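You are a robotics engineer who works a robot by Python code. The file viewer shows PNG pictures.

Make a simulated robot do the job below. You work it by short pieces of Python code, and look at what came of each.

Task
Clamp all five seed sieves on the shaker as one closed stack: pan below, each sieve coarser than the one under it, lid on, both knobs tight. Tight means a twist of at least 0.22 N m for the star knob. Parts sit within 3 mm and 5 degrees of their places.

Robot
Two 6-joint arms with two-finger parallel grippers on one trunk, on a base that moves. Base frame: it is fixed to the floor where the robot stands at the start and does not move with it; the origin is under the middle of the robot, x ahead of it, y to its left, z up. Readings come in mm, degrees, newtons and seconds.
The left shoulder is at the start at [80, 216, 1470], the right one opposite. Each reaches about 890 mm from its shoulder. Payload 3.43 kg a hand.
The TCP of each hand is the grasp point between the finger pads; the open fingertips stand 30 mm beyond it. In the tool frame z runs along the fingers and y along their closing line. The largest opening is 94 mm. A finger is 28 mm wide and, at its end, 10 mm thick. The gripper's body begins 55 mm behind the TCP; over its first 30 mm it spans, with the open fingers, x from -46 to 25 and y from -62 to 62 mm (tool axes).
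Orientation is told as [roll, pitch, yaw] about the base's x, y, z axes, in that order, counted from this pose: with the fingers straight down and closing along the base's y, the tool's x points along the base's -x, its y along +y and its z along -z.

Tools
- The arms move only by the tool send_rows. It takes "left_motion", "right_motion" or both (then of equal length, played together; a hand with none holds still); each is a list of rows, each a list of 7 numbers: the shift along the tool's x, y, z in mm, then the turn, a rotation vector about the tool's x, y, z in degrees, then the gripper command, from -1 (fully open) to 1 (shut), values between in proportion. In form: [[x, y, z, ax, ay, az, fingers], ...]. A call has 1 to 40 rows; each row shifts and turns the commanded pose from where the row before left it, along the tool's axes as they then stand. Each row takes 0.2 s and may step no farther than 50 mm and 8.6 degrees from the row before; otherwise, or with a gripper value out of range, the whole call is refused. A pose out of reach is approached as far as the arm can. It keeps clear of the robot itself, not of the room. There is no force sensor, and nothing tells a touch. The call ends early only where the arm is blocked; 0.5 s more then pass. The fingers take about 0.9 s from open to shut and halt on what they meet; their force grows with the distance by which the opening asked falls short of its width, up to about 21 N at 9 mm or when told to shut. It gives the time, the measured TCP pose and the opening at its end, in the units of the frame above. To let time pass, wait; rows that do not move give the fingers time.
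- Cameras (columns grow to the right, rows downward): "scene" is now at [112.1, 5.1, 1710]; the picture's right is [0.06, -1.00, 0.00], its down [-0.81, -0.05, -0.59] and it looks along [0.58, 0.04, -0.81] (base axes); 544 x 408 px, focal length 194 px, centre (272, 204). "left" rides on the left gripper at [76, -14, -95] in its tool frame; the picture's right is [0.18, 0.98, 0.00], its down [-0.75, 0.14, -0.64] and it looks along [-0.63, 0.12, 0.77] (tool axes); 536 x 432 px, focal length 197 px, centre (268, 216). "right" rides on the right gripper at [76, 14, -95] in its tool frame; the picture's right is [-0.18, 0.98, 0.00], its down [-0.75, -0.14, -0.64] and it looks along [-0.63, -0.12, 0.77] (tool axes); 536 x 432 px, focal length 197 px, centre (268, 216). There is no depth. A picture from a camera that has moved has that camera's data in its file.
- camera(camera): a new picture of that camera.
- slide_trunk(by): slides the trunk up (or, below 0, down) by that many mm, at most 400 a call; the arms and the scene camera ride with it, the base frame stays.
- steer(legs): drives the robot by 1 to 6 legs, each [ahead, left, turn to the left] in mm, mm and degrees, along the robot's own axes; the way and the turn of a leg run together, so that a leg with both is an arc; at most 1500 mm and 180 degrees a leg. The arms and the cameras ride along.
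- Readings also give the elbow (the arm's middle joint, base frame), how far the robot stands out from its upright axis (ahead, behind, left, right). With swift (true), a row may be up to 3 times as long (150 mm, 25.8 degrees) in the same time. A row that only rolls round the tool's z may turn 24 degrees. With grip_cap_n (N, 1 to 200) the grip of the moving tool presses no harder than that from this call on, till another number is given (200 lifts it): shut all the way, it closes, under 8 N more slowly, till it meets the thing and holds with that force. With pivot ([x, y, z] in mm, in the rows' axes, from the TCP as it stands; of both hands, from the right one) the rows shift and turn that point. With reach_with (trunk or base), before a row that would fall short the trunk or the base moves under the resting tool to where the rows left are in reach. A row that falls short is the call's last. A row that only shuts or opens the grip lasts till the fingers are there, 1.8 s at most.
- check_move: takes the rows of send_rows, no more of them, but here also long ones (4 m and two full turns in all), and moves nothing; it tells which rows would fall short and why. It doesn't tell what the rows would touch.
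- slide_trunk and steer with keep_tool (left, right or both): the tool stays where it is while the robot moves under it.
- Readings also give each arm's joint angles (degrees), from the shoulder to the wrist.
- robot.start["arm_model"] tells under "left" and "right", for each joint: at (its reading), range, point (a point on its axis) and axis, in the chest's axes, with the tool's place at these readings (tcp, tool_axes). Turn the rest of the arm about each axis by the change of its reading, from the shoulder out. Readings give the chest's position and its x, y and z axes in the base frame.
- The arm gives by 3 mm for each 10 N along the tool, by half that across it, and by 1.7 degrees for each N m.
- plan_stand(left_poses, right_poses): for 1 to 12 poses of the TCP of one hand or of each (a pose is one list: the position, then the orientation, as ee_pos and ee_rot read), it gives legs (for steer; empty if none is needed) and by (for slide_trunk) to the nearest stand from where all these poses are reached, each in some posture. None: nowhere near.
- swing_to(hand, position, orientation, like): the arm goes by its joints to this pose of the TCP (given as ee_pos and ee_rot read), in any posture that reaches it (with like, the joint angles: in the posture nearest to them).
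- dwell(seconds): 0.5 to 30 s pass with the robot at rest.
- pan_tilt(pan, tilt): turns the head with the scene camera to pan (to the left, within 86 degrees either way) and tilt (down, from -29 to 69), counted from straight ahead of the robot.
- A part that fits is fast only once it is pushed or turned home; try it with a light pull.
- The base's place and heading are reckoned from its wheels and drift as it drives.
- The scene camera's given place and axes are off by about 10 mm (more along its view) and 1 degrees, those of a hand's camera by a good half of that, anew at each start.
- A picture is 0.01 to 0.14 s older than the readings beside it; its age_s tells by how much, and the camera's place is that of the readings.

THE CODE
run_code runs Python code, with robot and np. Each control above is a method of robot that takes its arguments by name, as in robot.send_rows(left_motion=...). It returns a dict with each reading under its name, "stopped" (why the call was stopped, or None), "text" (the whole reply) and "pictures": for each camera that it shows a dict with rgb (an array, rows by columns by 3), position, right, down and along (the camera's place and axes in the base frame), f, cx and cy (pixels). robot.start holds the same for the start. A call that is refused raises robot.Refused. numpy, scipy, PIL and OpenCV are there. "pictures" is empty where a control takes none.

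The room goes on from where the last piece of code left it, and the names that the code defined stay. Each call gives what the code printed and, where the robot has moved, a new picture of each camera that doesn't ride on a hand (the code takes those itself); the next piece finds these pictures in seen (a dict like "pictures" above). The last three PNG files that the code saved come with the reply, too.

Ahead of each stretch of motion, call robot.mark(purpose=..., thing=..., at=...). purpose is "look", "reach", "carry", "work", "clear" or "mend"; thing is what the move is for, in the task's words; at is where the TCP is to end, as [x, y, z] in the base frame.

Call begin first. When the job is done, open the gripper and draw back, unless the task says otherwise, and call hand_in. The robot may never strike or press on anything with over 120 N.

Request:
begin()

```text
The code runs in /workdir/runs/start0.
time_s: 0.0
left_ee_pos: [529.7, 350.4, 1000.1]
left_ee_rot: [0.1, 0.1, 0.0]
left_width: 94.1
left_joint angles: [16.7, 19.7, 0.0, 88.6, 0.0, -108.2, -16.7]
left_elbow: [228.7, 262.8, 1139.4]
right_ee_pos: [434.7, -153.9, 999.8]
right_ee_rot: [0.0, 0.0, 0.0]
right_width: 94.0
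right_joint angles: [-9.8, 2.7, 0.0, 111.3, 0.0, -114.1, 9.8]
right_elbow: [132.8, -207.6, 1110.1]
trunk travel left (down, up): [-801.0, 39.0]
robot x, y, heading: [1.8, -0.7, 0.1]
stands out: [578.0, 332.0, 413.0, 304.0]
chest position: [0.6, 0.0, 1468.8]
chest axes: [[1.0, 0.0, -0.0002], [0.0, 1.0, 0.0], [0.0002, 0.0, 1.0]]
head pan, tilt: [3.5, 54.1]
at 0 s; pictures: scene
```

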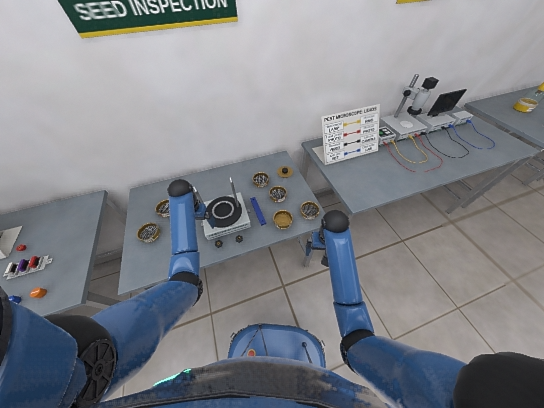

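```python
from PIL import Image
import cv2, json
print(robot.start.keys())
print(robot.start['arm_model'])
def save(p,name,s=2,box=None):
    im=p['rgb']
    if box: im=im[box[1]:box[3],box[0]:box[2]]
    im=cv2.resize(im,None,fx=s,fy=s,interpolation=cv2.INTER_CUBIC)
    Image.fromarray(im).save(name)
P0={}
for c in ['scene','left','right']:
    r=robot.camera(camera=c)
    P0[c]=r['pictures'][c]
    print({k:v for k,v in P0[c].items() if k!='rgb'})
save(P0['scene'],'s.png',5,(110,140,350,300))
save(P0['left'],'l.png',2.5)
save(P0['right'],'r.png',2.5)
print(r['text'])
```

```text
dict_keys(['stopped', 'text', 'time_s', 'left_ee_pos', 'left_ee_rot', 'left_width', 'left_joint angles', 'left_elbow', 'right_ee_pos', 'right_ee_rot', 'right_width', 'right_joint angles', 'right_elbow', 'trunk travel left (down, up)', 'robot x, y, heading', 'stands out', 'chest position', 'chest axes', 'head pan, tilt', 'pictures', 'arm_model'])
{'left': {'at': [16.74, 19.65, 0.0, 88.59, 0.0, -108.24, -16.74], 'range': [[-107.0, 107.0], [-66.0, 124.0], [0.0, 0.0], [2.0, 147.0], [-164.0, 164.0], [-115.0, 115.0], [-172.0, 172.0]], 'point': [[79.7, 215.6, 102.1], [79.7, 215.6, 0.2], [114.7, 226.1, -102.2], [229.8, 260.7, -328.6], [333.4, 291.9, -331.9], [529.7, 350.9, -264.3], [529.8, 351.0, -334.3]], 'axis': [[-0.0002, 0.0, 1.0], [0.2881, -0.9576, 0.0], [0.0, 0.0, 0.0], [0.2881, -0.9576, 0.0], [-0.9094, -0.2736, -0.3132], [0.2881, -0.9576, 0.0], [-0.0001, -0.0001, 1.0]], 'slides': [False, False, False, False, False, False, False], 'tcp': [529.8, 351.0, -469.3], 'tool_axes': [[-1.0, 0.0, -0.0001], [0.0, 1.0, 0.0001], [0.0001, 0.0001, -1.0]]}, 'right': {'at': [-9.82, 2.73, 0.0, 111.32, 0.0, -114.05, 9.82], 'range': [[-107.0, 107.0], [-66.0, 124.0], [0.0, 0.0], [2.0, 147.0], [-164.0, 164.0], [-115.0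, 115.0], [-172.0, 172.0]], 'point': [[79.7, -215.7, 102.1], [79.7, -215.7, 0.2], [84.8, -214.8, -108.4], [133.2, -206.4, -360.0], [239.5, -188.0, -352.4], [433.8, -154.4, -264.3], [433.8, -154.4, -334.3]], 'axis': [[0.0002, 0.0, -1.0], [0.1706, -0.9853, 0.0], [0.0, 0.0, 0.0], [0.1706, -0.9853, 0.0], [0.8997, 0.1557, 0.4077], [0.1705, -0.9854, 0.0], [0.0002, 0.0, -1.0]], 'slides': [False, False, False, False, False, False, False], 'tcp': [433.9, -154.4, -469.3], 'tool_axes': [[-1.0, -0.0001, -0.0002], [-0.0001, 1.0, 0.0], [0.0002, 0.0, -1.0]]}}
{'position': array([ 112.1,    5.1, 1710. ]), 'right': array([ 0.0611, -0.9981,  0.    ]), 'down': array([-0.8091, -0.0496, -0.5855]), 'along': array([ 0.5844,  0.0358, -0.8106]), 'f': 194.4, 'cx': 272.0, 'cy': 204.0, 'age_s': 0.024}
{'position': array([ 453.2,  336.6, 1094.6]), 'right': array([-1.848e-01,  9.828e-01, -3.000e-04]), 'down': array([0.7542, 0.142 , 0.6412]), 'along': array([ 0.6302,  0.1183, -0.7674]), 'f': 197.0, 'cx': 268.0, 'cy': 216.0, 'age_s': 0.046}
{'position': array([ 357. , -139.5, 1094.7]), 'right': array([ 1.847e-01,  9.828e-01, -9.000e-04]), 'down': array([ 0.7539, -0.1411,  0.6417]), 'along': array([ 0.6305, -0.1191, -0.767 ]), 'f': 197.0, 'cx': 268.0, 'cy': 216.0, 'age_s': 0.025}
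taken
at 0 s; pictures: s.png, l.png, r.png
```

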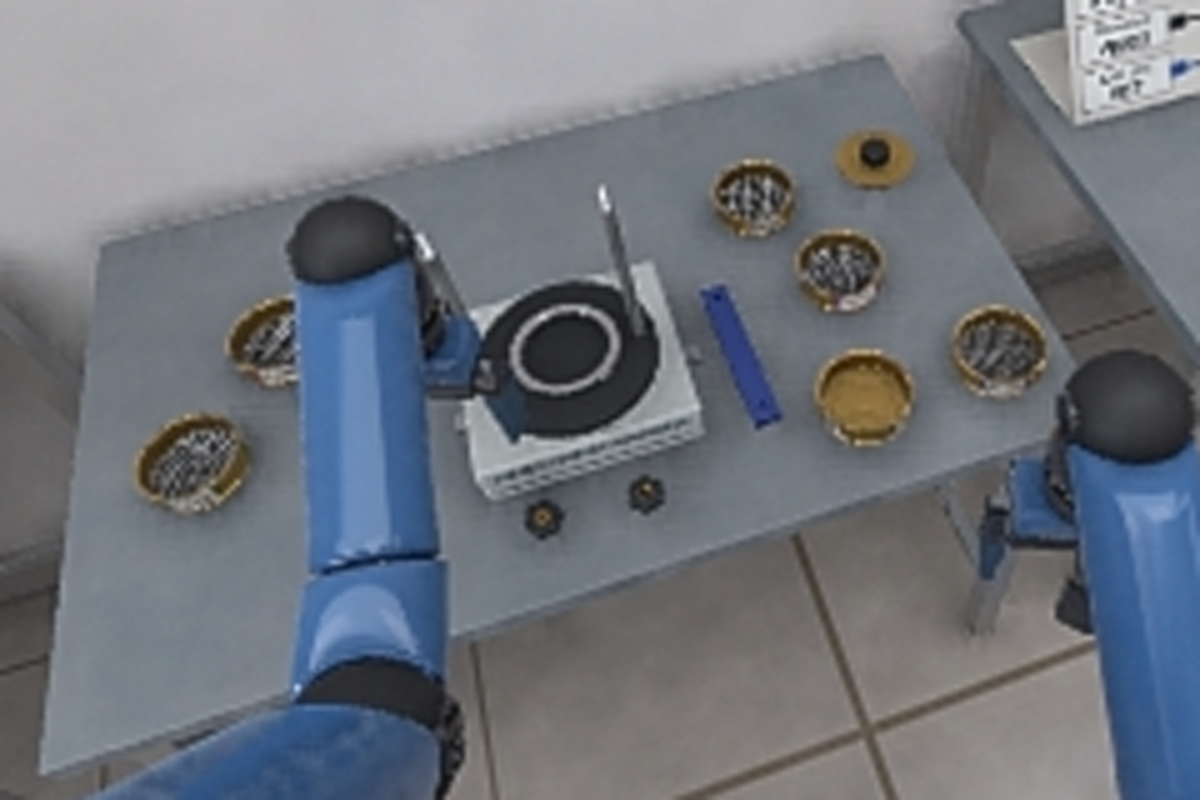

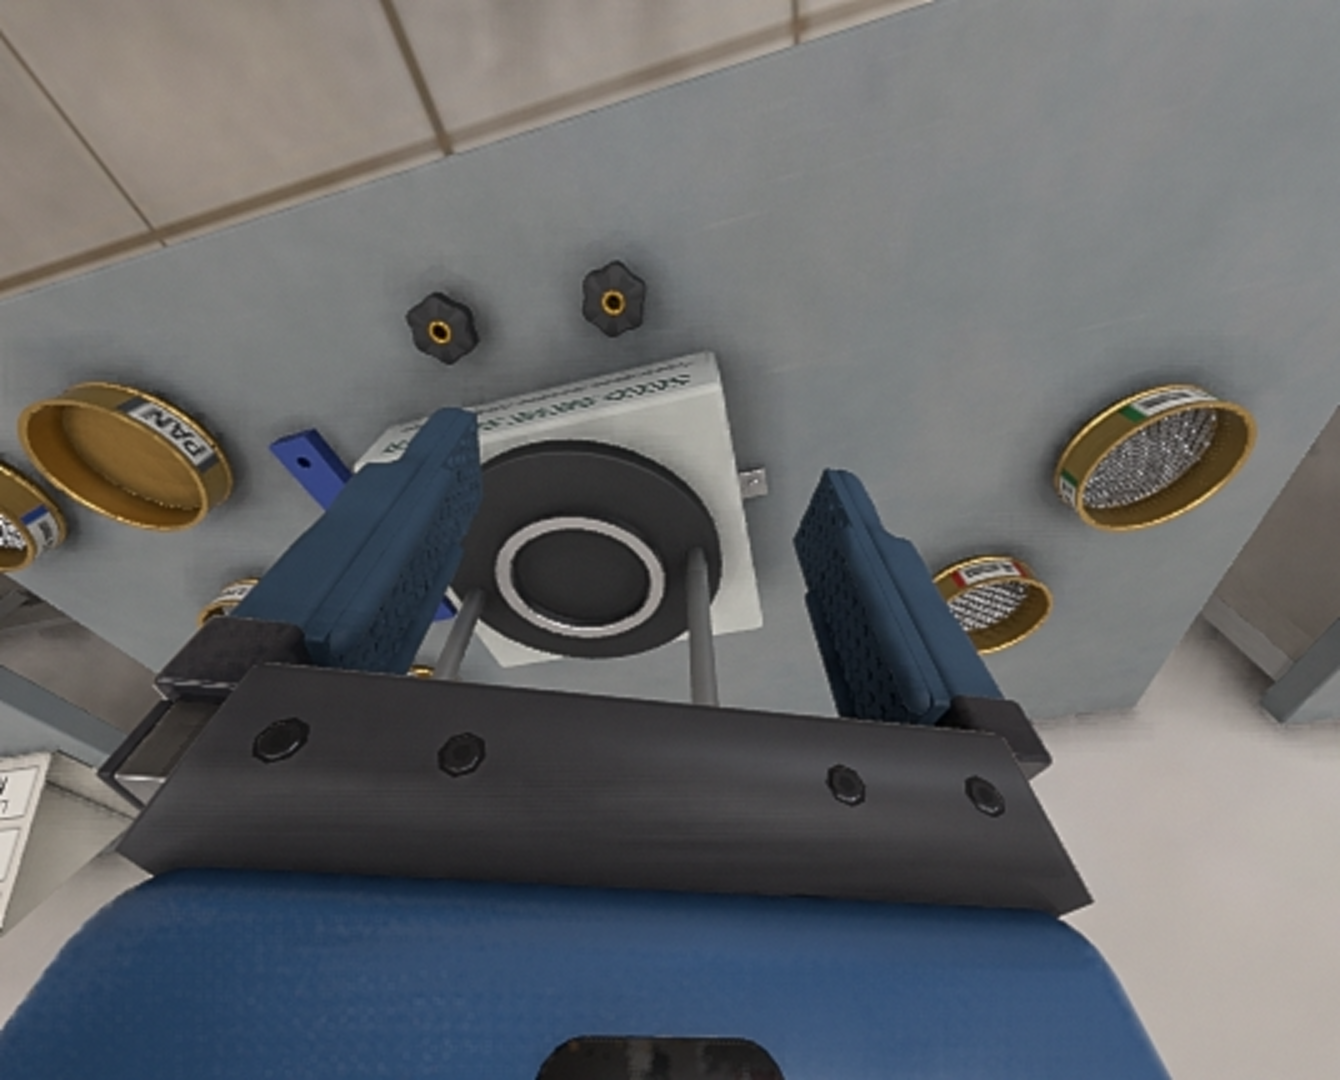

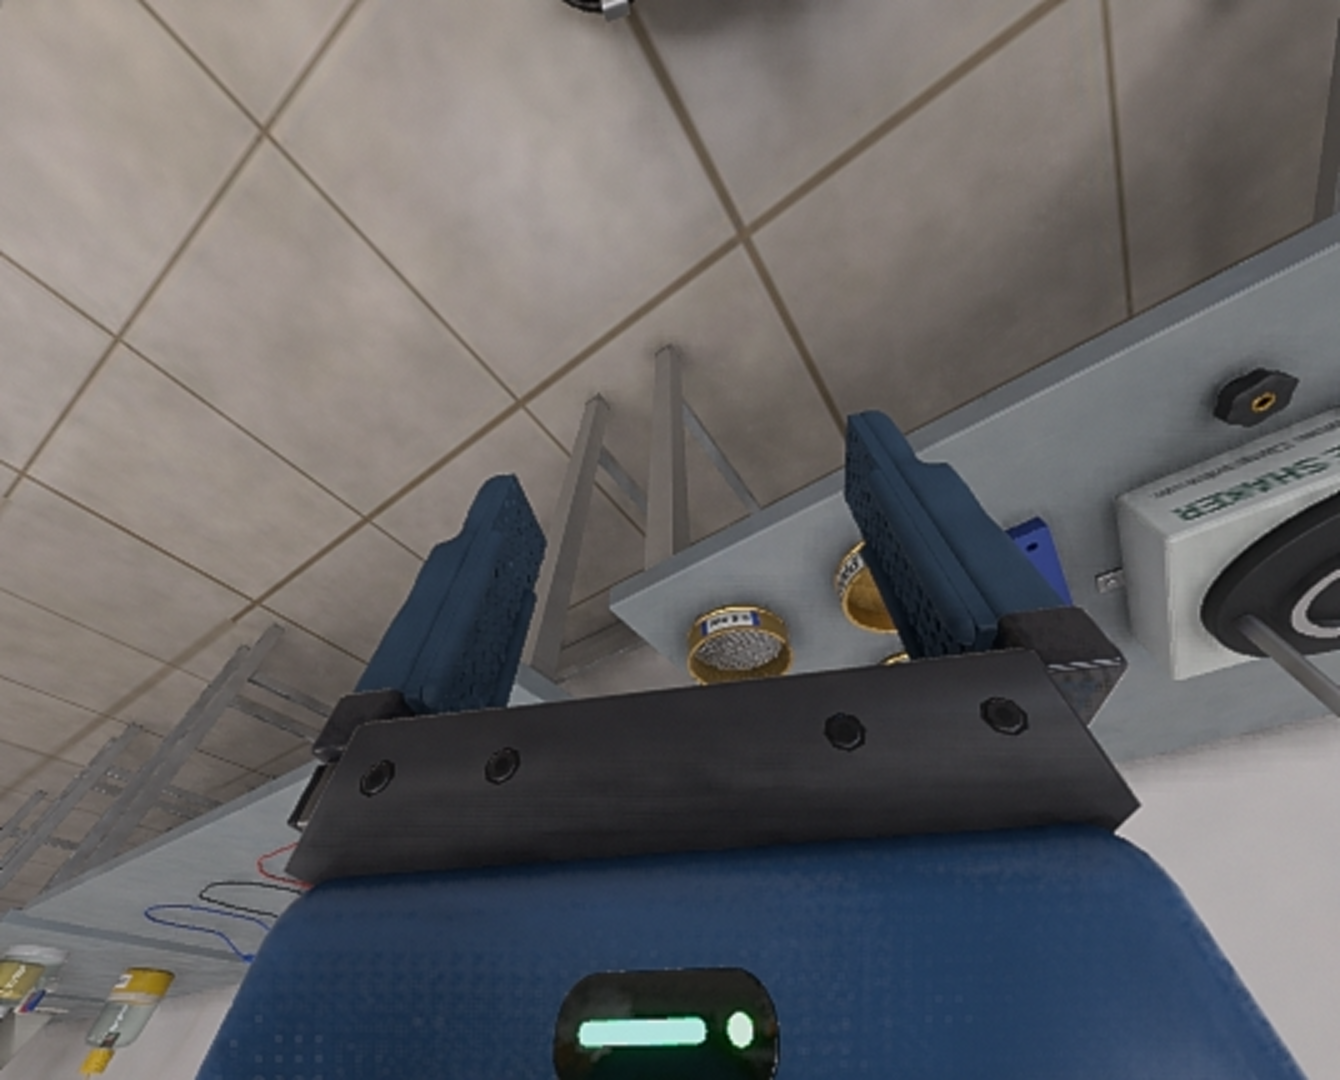

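```python
def crop(p,name,box,s=6,rot=False,grid=True,step=10):
    x0,y0,x1,y1=box
    im=p['rgb'][y0:y1,x0:x1]
    im=cv2.resize(im,None,fx=s,fy=s,interpolation=cv2.INTER_CUBIC).copy()
    if rot:
        im=im[::-1,::-1].copy()
    elif grid:
        for x in range((x0//step+1)*step,x1,step):
            X=int((x-x0+0.5)*s); cv2.line(im,(X,0),(X,8),(255,255,0),1); cv2.putText(im,str(x),(X-12,20),0,0.35,(255,255,0),1)
        for y in range((y0//step+1)*step,y1,step):
            Y=int((y-y0+0.5)*s); cv2.line(im,(0,Y),(8,Y),(255,255,0),1); cv2.putText(im,str(y),(10,Y+4),0,0.35,(255,255,0),1)
    Image.fromarray(im).save(name)
crop(P0['left'],'a.png',(340,130,520,280),7,rot=True)
crop(P0['left'],'b.png',(0,90,320,290),4,rot=True)
crop(P0['right'],'c.png',(240,130,536,290),5,rot=True)
```

```text
at 0 s; pictures: a.png, b.png, c.png
```

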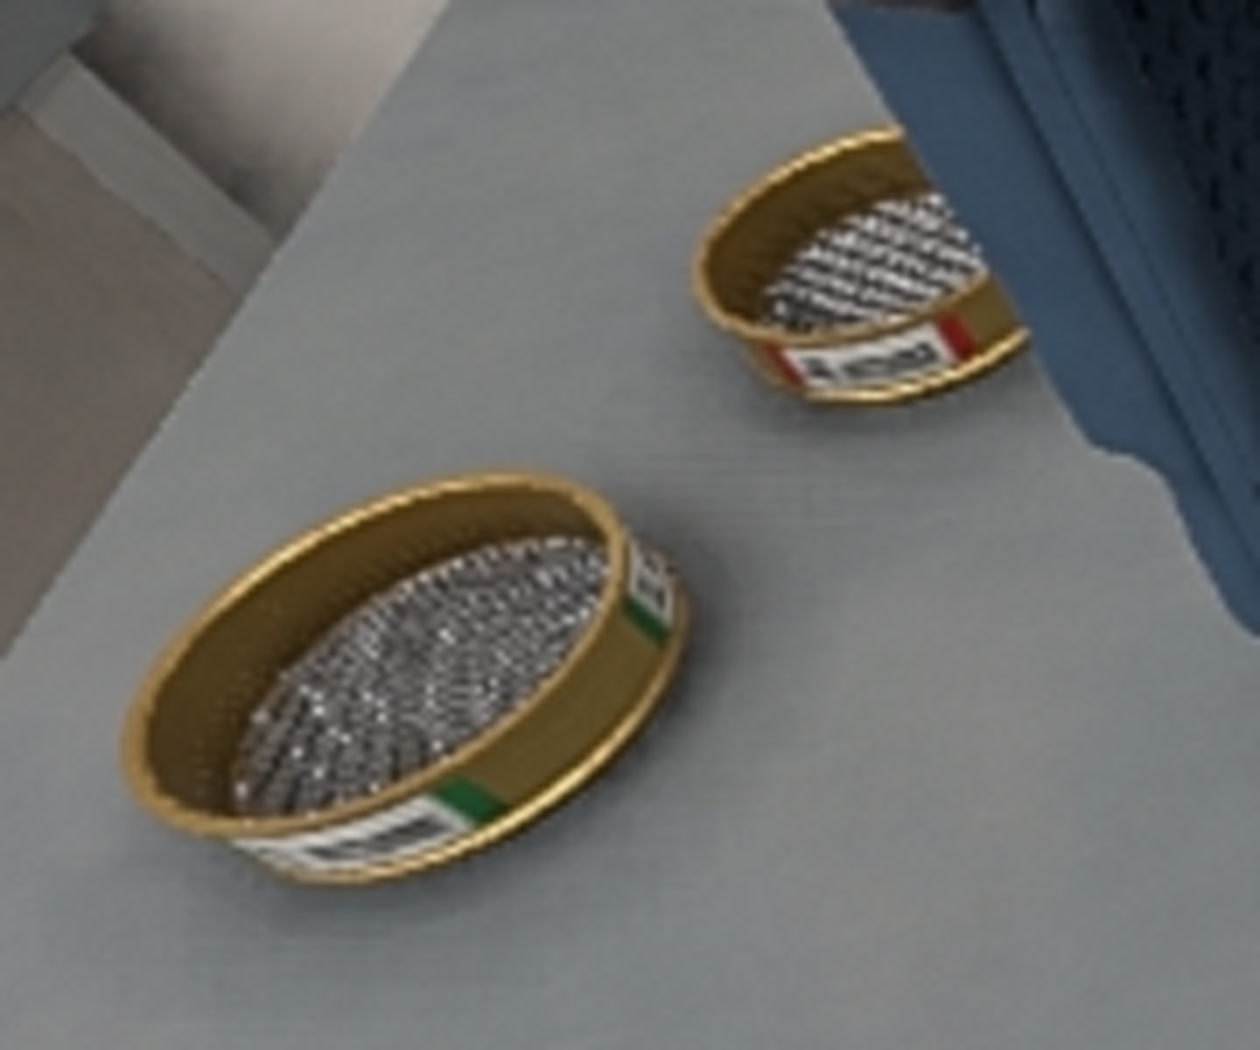

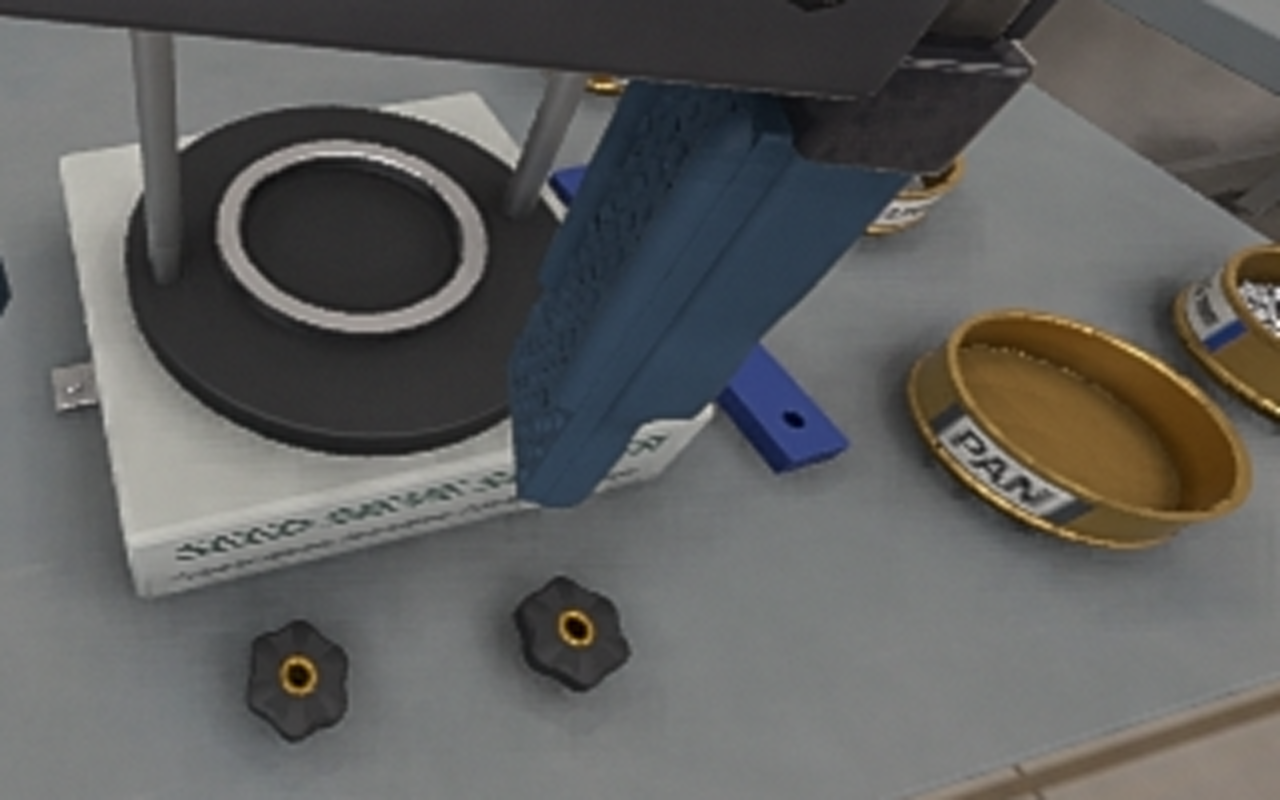

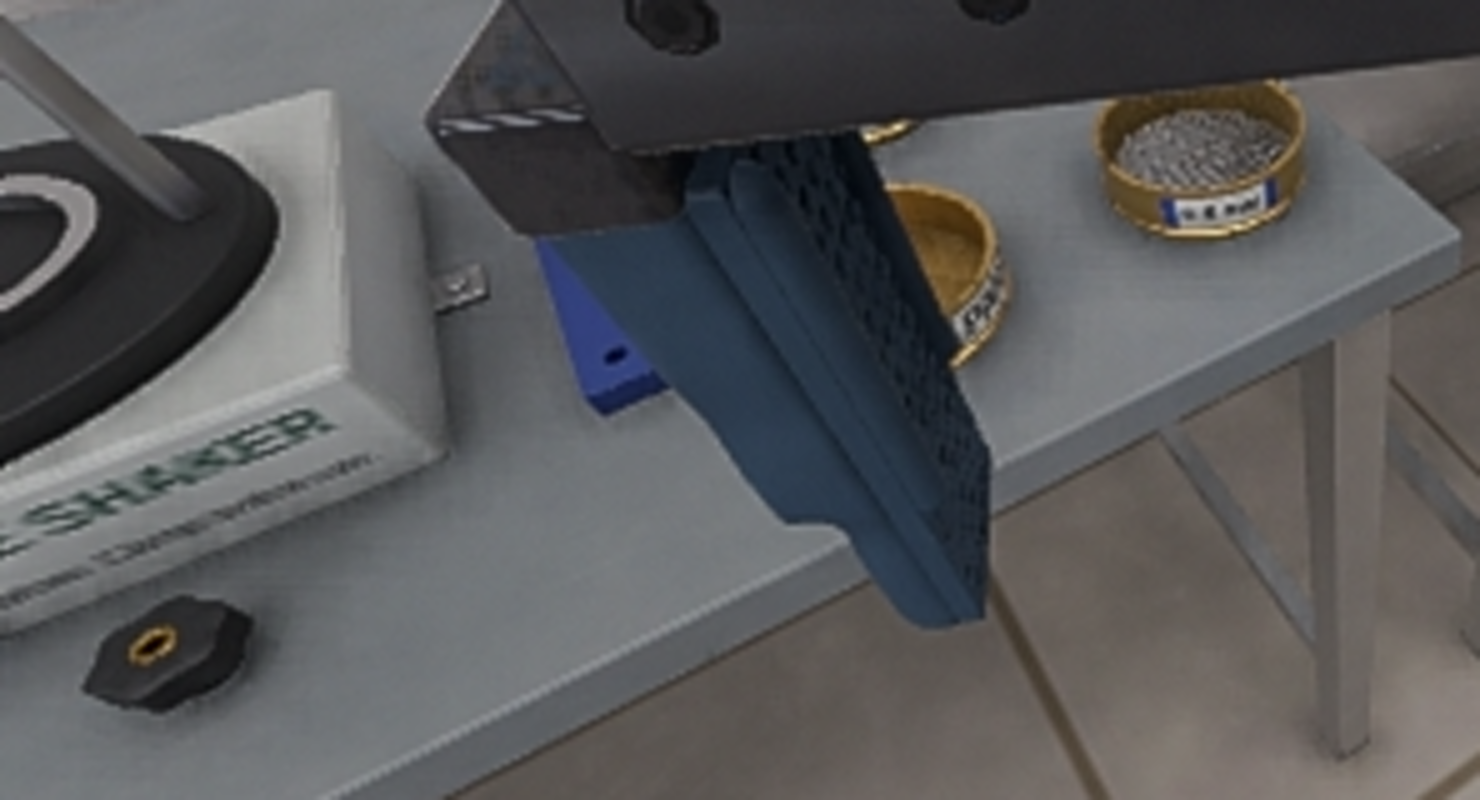

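```python
def ray(p,u,v):
    d=np.array(p['along'])+np.array(p['right'])*(u+0.5-p['cx'])/p['f']+np.array(p['down'])*(v+0.5-p['cy'])/p['f']
    return np.array(p['position'],float),d/np.linalg.norm(d)
def proj(p,X):
    X=np.atleast_2d(X)-np.array(p['position'])
    z=X@p['along']
    return np.stack([p['cx']-0.5+p['f']*(X@p['right'])/z,p['cy']-0.5+p['f']*(X@p['down'])/z],-1)
def tri(obs):
    A=np.zeros((3,3));b=np.zeros(3)
    for p,u,v in obs:
        o,d=ray(p,u,v);M=np.eye(3)-np.outer(d,d);A+=M;b+=M@o
    X=np.linalg.solve(A,b)
    return X,[np.round(proj(p,X)[0]-[u,v],1) for p,u,v in obs]
def onz(p,u,v,z):
    o,d=ray(p,u,v);return o+d*(z-o[2])/d[2]
S,L,R=P0['scene'],P0['left'],P0['right']
s=lambda x,y:(S,x/5+110-0.5,y/5+140-0.5)
l=lambda x,y:(L,x/2.5-0.5,y/2.5-0.5)
r_=lambda x,y:(R,x/2.5-0.5,y/2.5-0.5)
np.set_printoptions(precision=1,suppress=True,linewidth=150)
print('knobR',tri([s(646,491),l(439,331),r_(1264,401)]))
print('knobR',tri([l(439,331),r_(1264,401)]))
print('knobL',tri([s(543,516),l(613,302)]))
print('barhole',tri([l(304,462),r_(1031,548)]),tri([l(304,462),r_(1031,548),s(763,407)]))
print('ring',tri([s(565,348),l(580,575)]))
print('rodR base',tri([s(640,333),l(478,594),r_(1247,622)]))
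print('pan',tri([s(864,394),l(113,465)]))
print('tab',tri([s(694,354),r_(1106,580)]))
print('tabL',tri([s(460,425),l(753,482)]))
print('green',tri([s(190,459),l(1165,465)]))
```

```text
knobR (array([562. , 212.5, 784.8]), [array([-1.4, -2.3]), array([-3.5, -7. ]), array([-4.8, -1.3])])
knobR (array([567.2, 218.7, 788.1]), [array([ 0.4, -1.9]), array([-0.6,  1.8])])
knobL (array([542.8, 317.8, 735.7]), [array([ 0.6, -1.1]), array([ 2. , -3.5])])
barhole (array([683.3, 109.6, 781.3]), [array([ 0.5, -1.6]), array([0. , 1.4])]) (array([676.2, 102.3, 779.1]), [array([-4.2, -6.2]), array([-3.3, -1.3]), array([-1.8, -2.4])])
ring (array([698. , 313.8, 836.6]), [array([-0.9, -1.6]), array([-2.1, -5. ])])
rodR base (array([722.9, 239.6, 842.6]), [array([-1.8, -2.2]), array([-4.4, -5.9]), array([-1.8, -1.3])])
pan (array([694.4, -18.3, 787.5]), [array([-0.3, -2.3]), array([-1.3, -7.3])])
tab (array([719.4, 174.3, 791. ]), [array([ 0. , -0.1]), array([ 0.1, -0.2])])
tabL (array([639. , 434.3, 765. ]), [array([-0.7, -2.1]), array([-1.3, -6.4])])
green (array([547.6, 669.6, 823.2]), [array([-0.1, -1.7]), array([ 0.8, -5.6])])
at 0 s; pictures: none, as the robot has not moved
```

```python
for n,(x,y,z) in dict(green=(190,459,800),red=(272,340,800),pan=(864,394,800),blue=(1000,349,800),mid=(840,266,800),back=(754,195,800),lid=(875,158,775),bar1=(713,288,780),bar2=(768,422,780),
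   c1=(42,775,770),c2=(103,243,770),c3=(882,55,770),e=(700,560,770),e2=(1060,430,770),knR=(646,491,790),knL=(543,516,790)).items():
    print(n,onz(*s(x,y),z))
print(tri([s(603,190),s(603,190)] ) if 0 else '')
for z in [950,1000,1030,1060,1090]:
    print(z,onz(*s(603,188),z),onz(*s(420,236),z))
crop(S,'a.png',(130,160,260,260),10)
crop(S,'b.png',(230,155,330,240),12)
```

```text
green [549.4 682.1 800. ]
red [702.7 654.7 800. ]
pan [672.  -19.8 800. ]
blue [ 740.9 -171.6  800. ]
mid [850.4  14.2 800. ]
back [959.8 128.5 800. ]
lid [1060.6  -24.6  775. ]
bar1 [823.1 166.2 780. ]
bar2 [642.   83.7 780. ]
c1 [248.5 699.4 770. ]
c2 [855.1 946.9 770. ]
c3 [1281.   -30.4  770. ]
e [483.8 139.4 770. ]
e2 [ 657.3 -237.7  770. ]
knR [546.9 201.9 790. ]
knL [512.8 302.3 790. ]

950 [820.3 270.3 950. ] [741.9 445.7 950. ]
1000 [ 773.7  252.8 1000. ] [ 700.5  416.7 1000. ]
1030 [ 745.8  242.4 1030. ] [ 675.6  399.3 1030. ]
1060 [ 717.8  231.9 1060. ] [ 650.7  381.9 1060. ]
1090 [ 689.8  221.4 1090. ] [ 625.9  364.5 1090. ]
at 0 s; pictures: a.png, b.png
```

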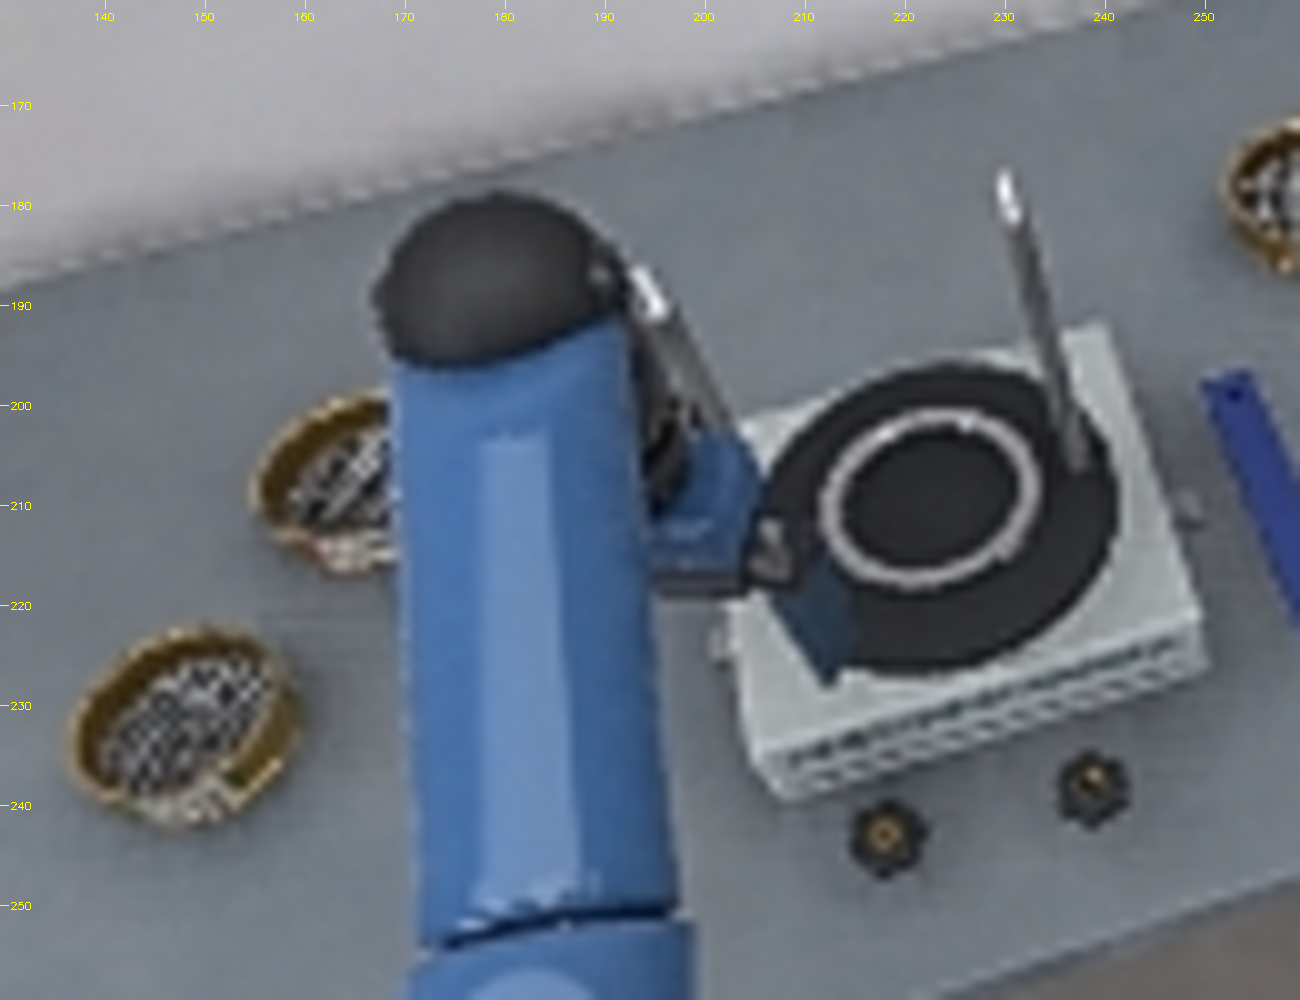

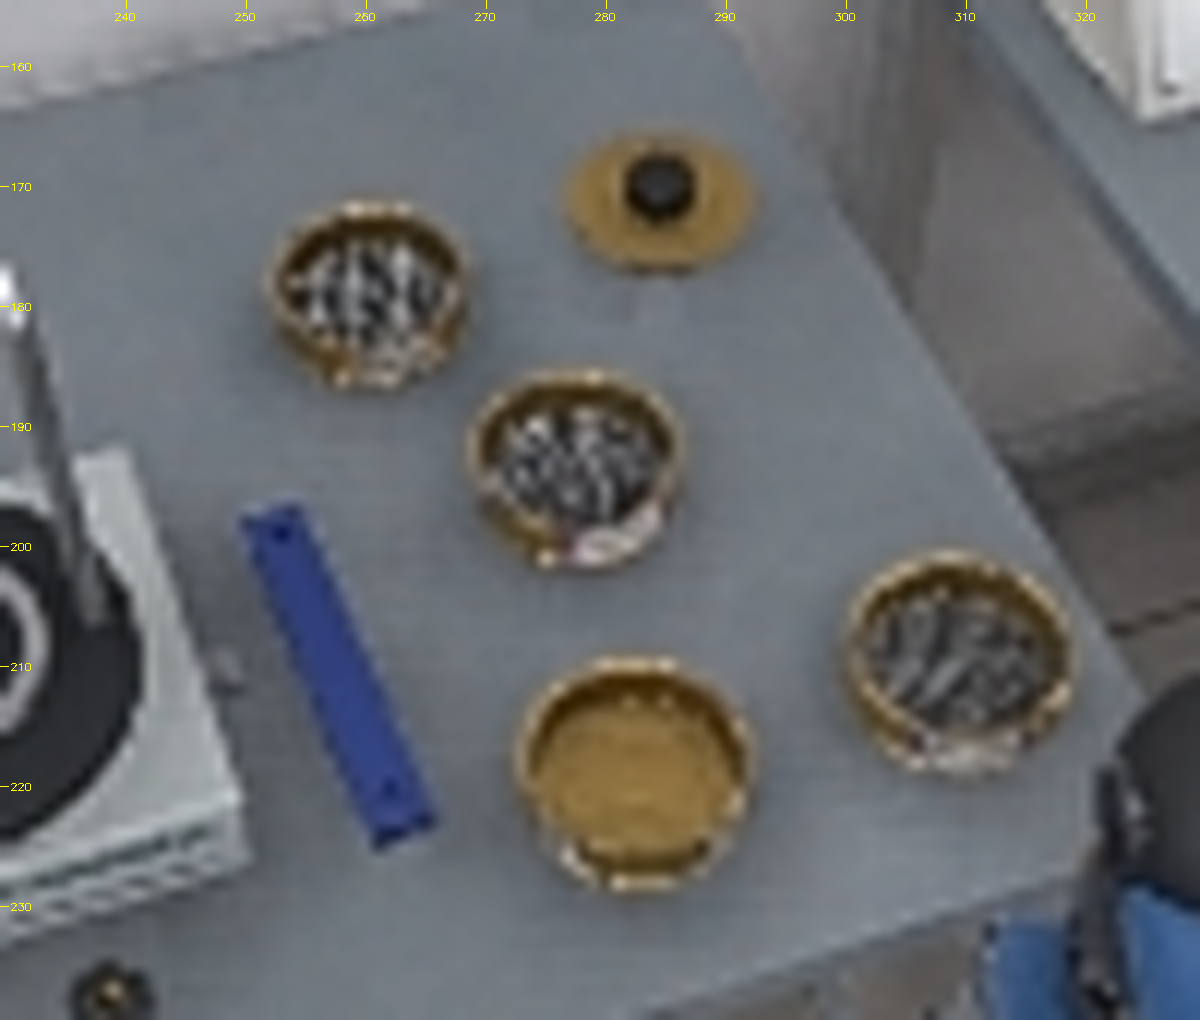

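```python
from scipy.spatial.transform import Rotation as Rot, Slerp
from scipy.optimize import least_squares
R0=np.diag([-1.,1,-1])
def Rm(rpy): return Rot.from_euler('xyz',rpy,degrees=True).as_matrix()@R0
def rpy(Rt): return Rot.from_matrix(Rt@R0.T).as_euler('xyz',degrees=True)
AM=robot.start['arm_model']
def fk(hand,q):
    m=AM[hand];p=np.array(m['tcp'],float);Rt=np.array(m['tool_axes'],float).T
    for i in range(6,-1,-1):
        a=np.array(m['axis'][i]);
        if np.linalg.norm(a)<.5: continue
        Q=Rot.from_rotvec(a/np.linalg.norm(a)*np.radians(q[i]-m['at'][i])).as_matrix();c=np.array(m['point'][i])
        p=Q@(p-c)+c;Rt=Q@Rt
    return p,Rt
IDX=[0,1,3,4,5,6]
def ik(hand,p,Rt,stand,q0=None):
    # stand=(x,y,heading,chest z)
    H=Rot.from_euler('z',stand[2],degrees=True).as_matrix()
    pl=H.T@(np.array(p,float)-[stand[0],stand[1],stand[3]]);Rl=H.T@Rt
    rg=np.array(AM[hand]['range'])[IDX]
    q0=np.array(AM[hand]['at'] if q0 is None else q0,float)
    def f(x):
        q=np.zeros(7);q[IDX]=x;a,b=fk(hand,q)
        return np.r_[a-pl,300*Rot.from_matrix(b@Rl.T).as_rotvec()]
    o=least_squares(f,np.clip(q0[IDX],rg[:,0]+.1,rg[:,1]-.1),bounds=(rg[:,0],rg[:,1]))
    q=np.zeros(7);q[IDX]=o.x
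    return q,np.linalg.norm(o.fun)
def zrange(hand,p,Rt,st):
    ok=[z for z in range(1150,1511,20) if ik(hand,p,Rt,(*st,z))[1]<1]
    return (min(ok),max(ok)) if ok else None
th=np.radians(23);TD=np.array([np.cos(th),np.sin(th),0]);TT=np.array([-np.sin(th),np.cos(th),0])
def T(d,t,z): return d*TD+t*TT+[0,0,z]
st=(*T(205,-60,0)[:2],23)
print(st)
V=Rm([0,0,23])
for n,h,p,Rt in [('pan','right',T(570,-280,805),V),('back','right',T(883,-257,805),V),('red','left',T(855,315,805),V),('green','left',T(728,390,805),V),
  ('placeR0','right',T(707,5,870),V),('placeR5','right',T(707,5,1020),V),('placeL5','left',T(707,30,1030),V),('lid','right',T(966,-437,815),Rot.from_rotvec(-TT*np.radians(28)).as_matrix()@V),
  ('rodR','right',T(757,-63,1090),V),('rodL r','right',T(757,97,1090),V),('rodL l','left',T(757,97,1090),V),('knobR','right',T(582,-28,805),V),('knobL','left',T(590,78,805),V),('knobL r','right',T(590,78,805),V),('bar','right',T(722,-171,805),V)]:
    print(n,zrange(h,p,Rt,st))
```

```text
(np.float64(212.1473626671067), np.float64(24.869590133154702), 23)
pan (1290, 1510)
back (1150, 1330)
red (1150, 1350)
green (1230, 1470)
placeR0 (1290, 1510)
placeR5 (1430, 1510)
placeL5 (1490, 1510)
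lid (1150, 1310)
rodR (1490, 1510)
rodL r (1410, 1510)
rodL l None
knobR (1270, 1510)
knobL (1290, 1510)
knobL r (1250, 1510)
bar (1250, 1510)
at 0 s; pictures: none, as the robot has not moved
```

```python
LOG=[]
def snap(cams=('left','right','scene'),tag=''):
    out={}
    for c in cams:
        r=robot.camera(camera=c);p=dict(r['pictures'][c]);p['cam']=c;p['tag']=tag
        if c!='scene':
            p['tcp']=np.array(LAST[c+'_ee_pos'],float);p['R']=Rm(LAST[c+'_ee_rot']);p['w']=LAST[c+'_width']
        p['id']=len(LOG);LOG.append(p);out[c]=p
    return out
for c in ['left','right','scene']:
    p=P0[c];p['cam']=c;p['tag']='start';p['id']=len(LOG)
    if c!='scene': p['tcp']=np.array(robot.start[c+'_ee_pos']);p['R']=Rm(robot.start[c+'_ee_rot']);p['w']=94
    LOG.append(p)
robot.mark(purpose='reach',thing='pan',at=[665,50,1000])
LAST=robot.steer(legs=[[212,-17,23]])
print(LAST['text'])
P1=snap(tag='stand')
print(robot.camera(camera='left').keys())
crop(P1['left'],'l.png',(0,0,536,300),3,rot=True)
crop(P1['right'],'r.png',(0,0,536,300),3,rot=True)
crop(P1['scene'],'s.png',(140,130,440,310),5)
```

```text
time_s: 2.7
left_ee_pos: [563.4, 554.3, 1001.1]
left_ee_rot: [0.0, -0.1, 22.7]
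left_width: 94.1
left_joint angles: [16.7, 19.7, 0.0, 88.5, 0.0, -108.2, -16.7]
left_elbow: [325.5, 355.9, 1139.7]
right_ee_pos: [671.7, 50.9, 998.5]
right_ee_rot: [0.0, 0.0, 22.8]
right_width: 94.0
right_joint angles: [-9.8, 2.8, 0.0, 111.2, 0.0, -114.0, 9.8]
right_elbow: [413.7, -112.8, 1109.0]
trunk travel left (down, up): [-801.0, 39.0]
robot x, y, heading: [209.7, 24.4, 22.6]
stands out: [576.0, 402.0, 413.0, 351.0]
chest position: [211.4, 24.6, 1468.5]
chest axes: [[0.9222, 0.3867, 0.001], [-0.3867, 0.9222, 0.0004], [-0.0007, -0.0008, 1.0]]
head pan, tilt: [3.5, 54.1]
dict_keys(['stopped', 'text', 'taken', 'pictures'])
at 3 s; pictures: scene, l.png, r.png, s.png
```

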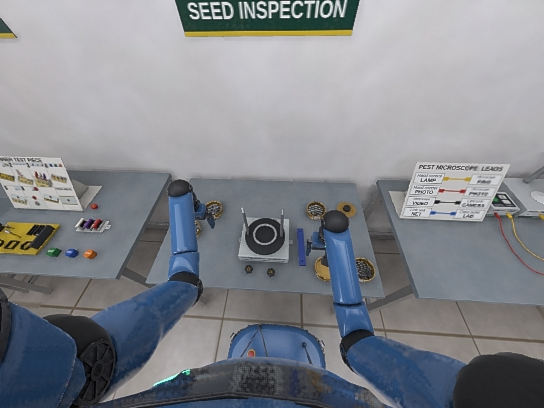

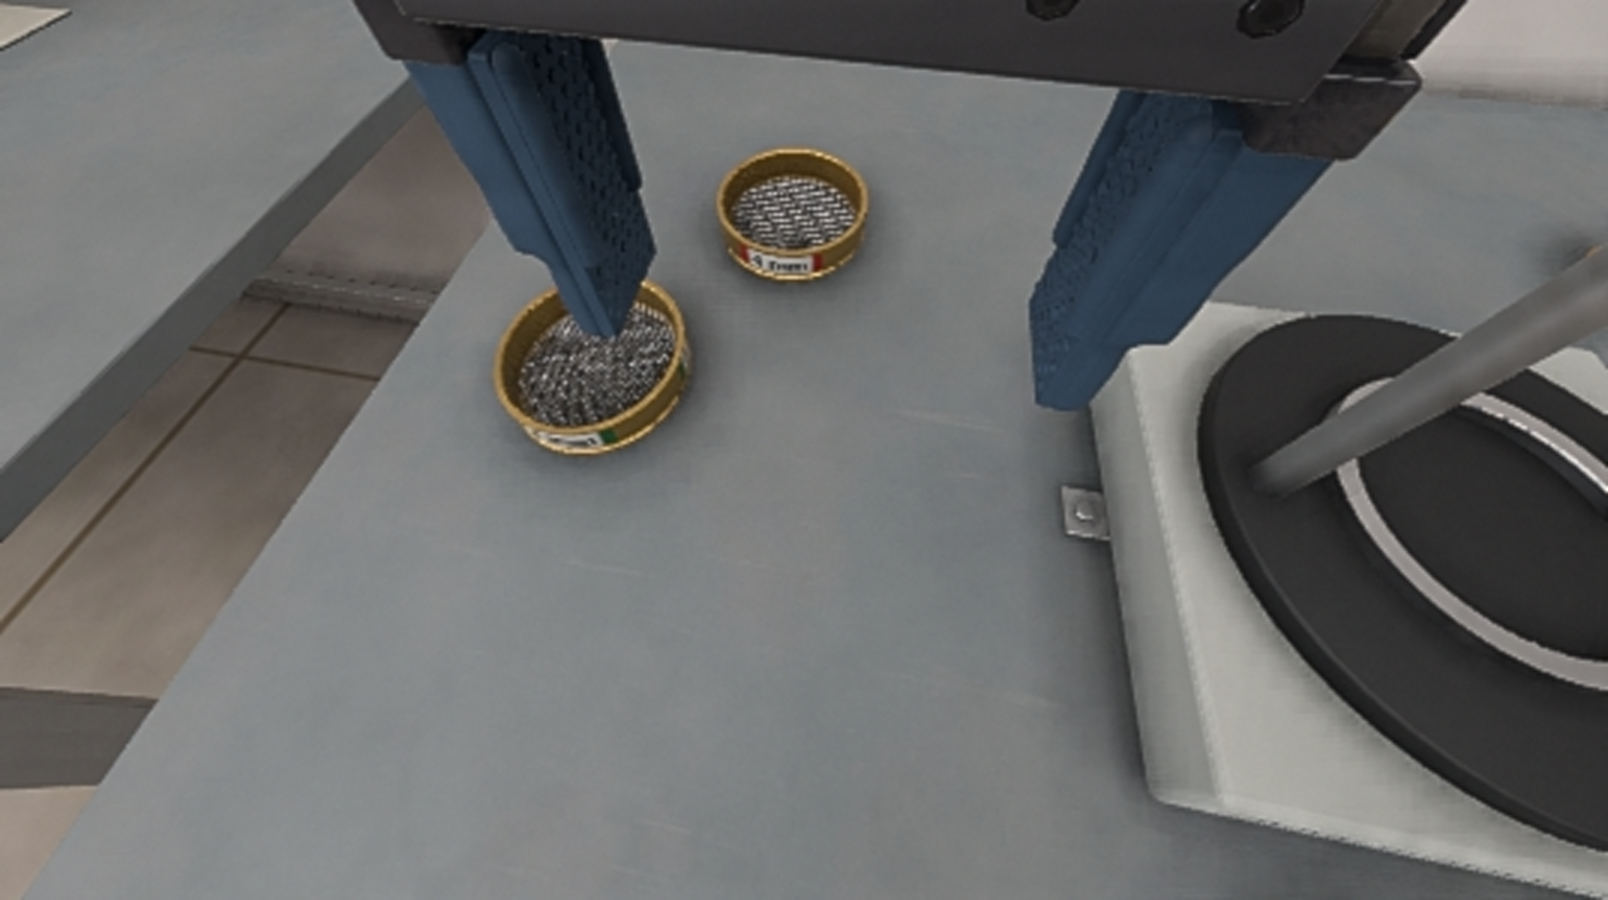

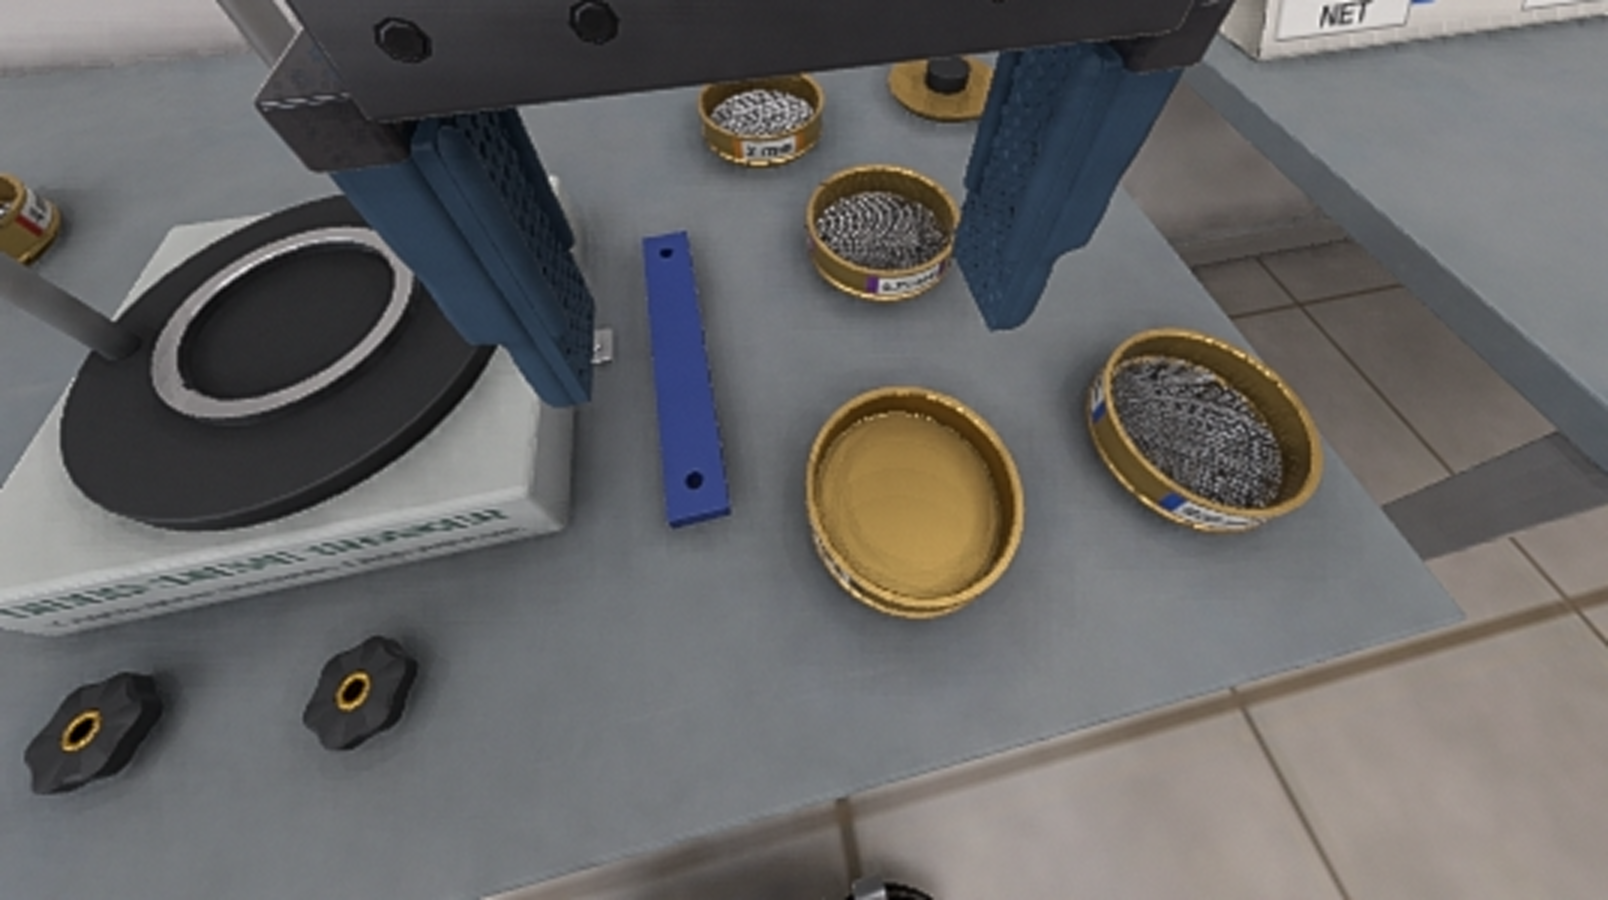

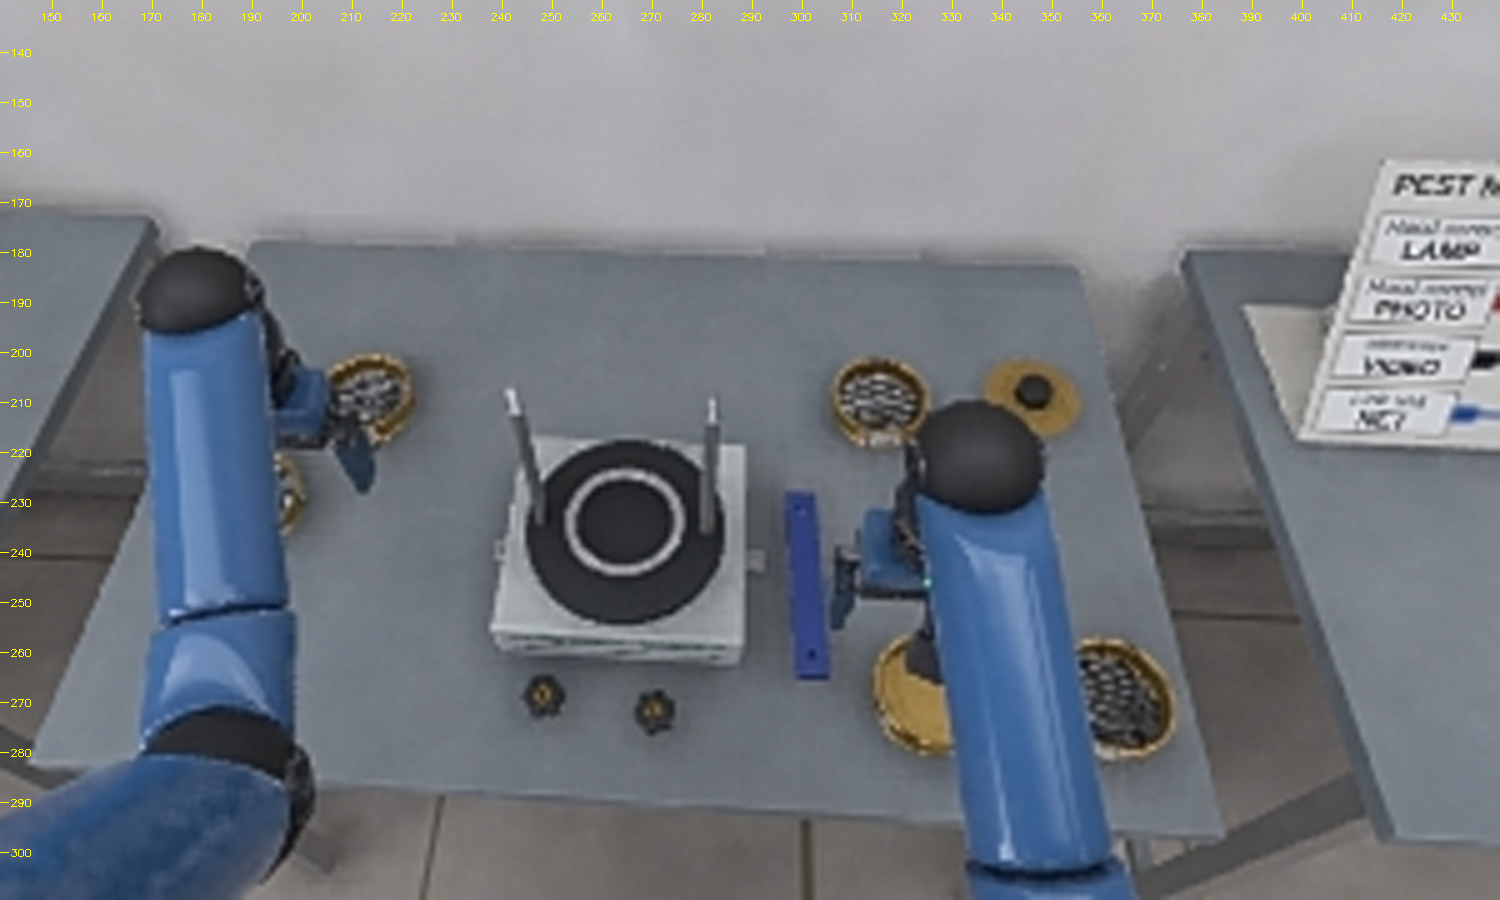

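```python
for p in LOG:
    if p['cam']!='scene':
        print(p['cam'],p['R'].T@(p['position']-p['tcp']),np.round(p['R'].T@np.array([p['right'],p['down'],p['along']]).T,4).tolist())
crop(P1['left'],'a.png',(20,140,240,370),6)
crop(P1['left'],'b.png',(290,160,460,380),6)
ims=[]
for p,b in [(P1['right'],(210,190,300,270)),(P0['right'],(255,215,345,295)),(P1['left'],(300,135,390,215)),(P1['left'],(235,190,325,270))]:
    ims.append(cv2.resize(p['rgb'][b[1]:b[3],b[0]:b[2]],None,fx=8,fy=8,interpolation=cv2.INTER_LANCZOS4)[::-1,::-1])
Image.fromarray(np.vstack([np.hstack(ims[:2]),np.hstack(ims[2:])])).save('c.png')
```

```text
left [ 76.7 -13.6 -94.4] [[0.1848, -0.7531, -0.6315], [0.9828, 0.1431, 0.117], [0.0023, -0.6423, 0.7665]]
right [ 77.7  14.4 -94.9] [[-0.1847, -0.7539, -0.6305], [0.9828, -0.1411, -0.1191], [0.0009, -0.6417, 0.767]]
left [ 74.9 -15.3 -93.4] [[0.1843, -0.7536, -0.631], [0.983, 0.1406, 0.1191], [-0.0011, -0.6421, 0.7666]]
right [ 75.9  13.8 -95.7] [[-0.1836, -0.7526, -0.6324], [0.983, -0.1404, -0.1183], [0.0004, -0.6433, 0.7655]]
at 3 s; pictures: a.png, b.png, c.png
```

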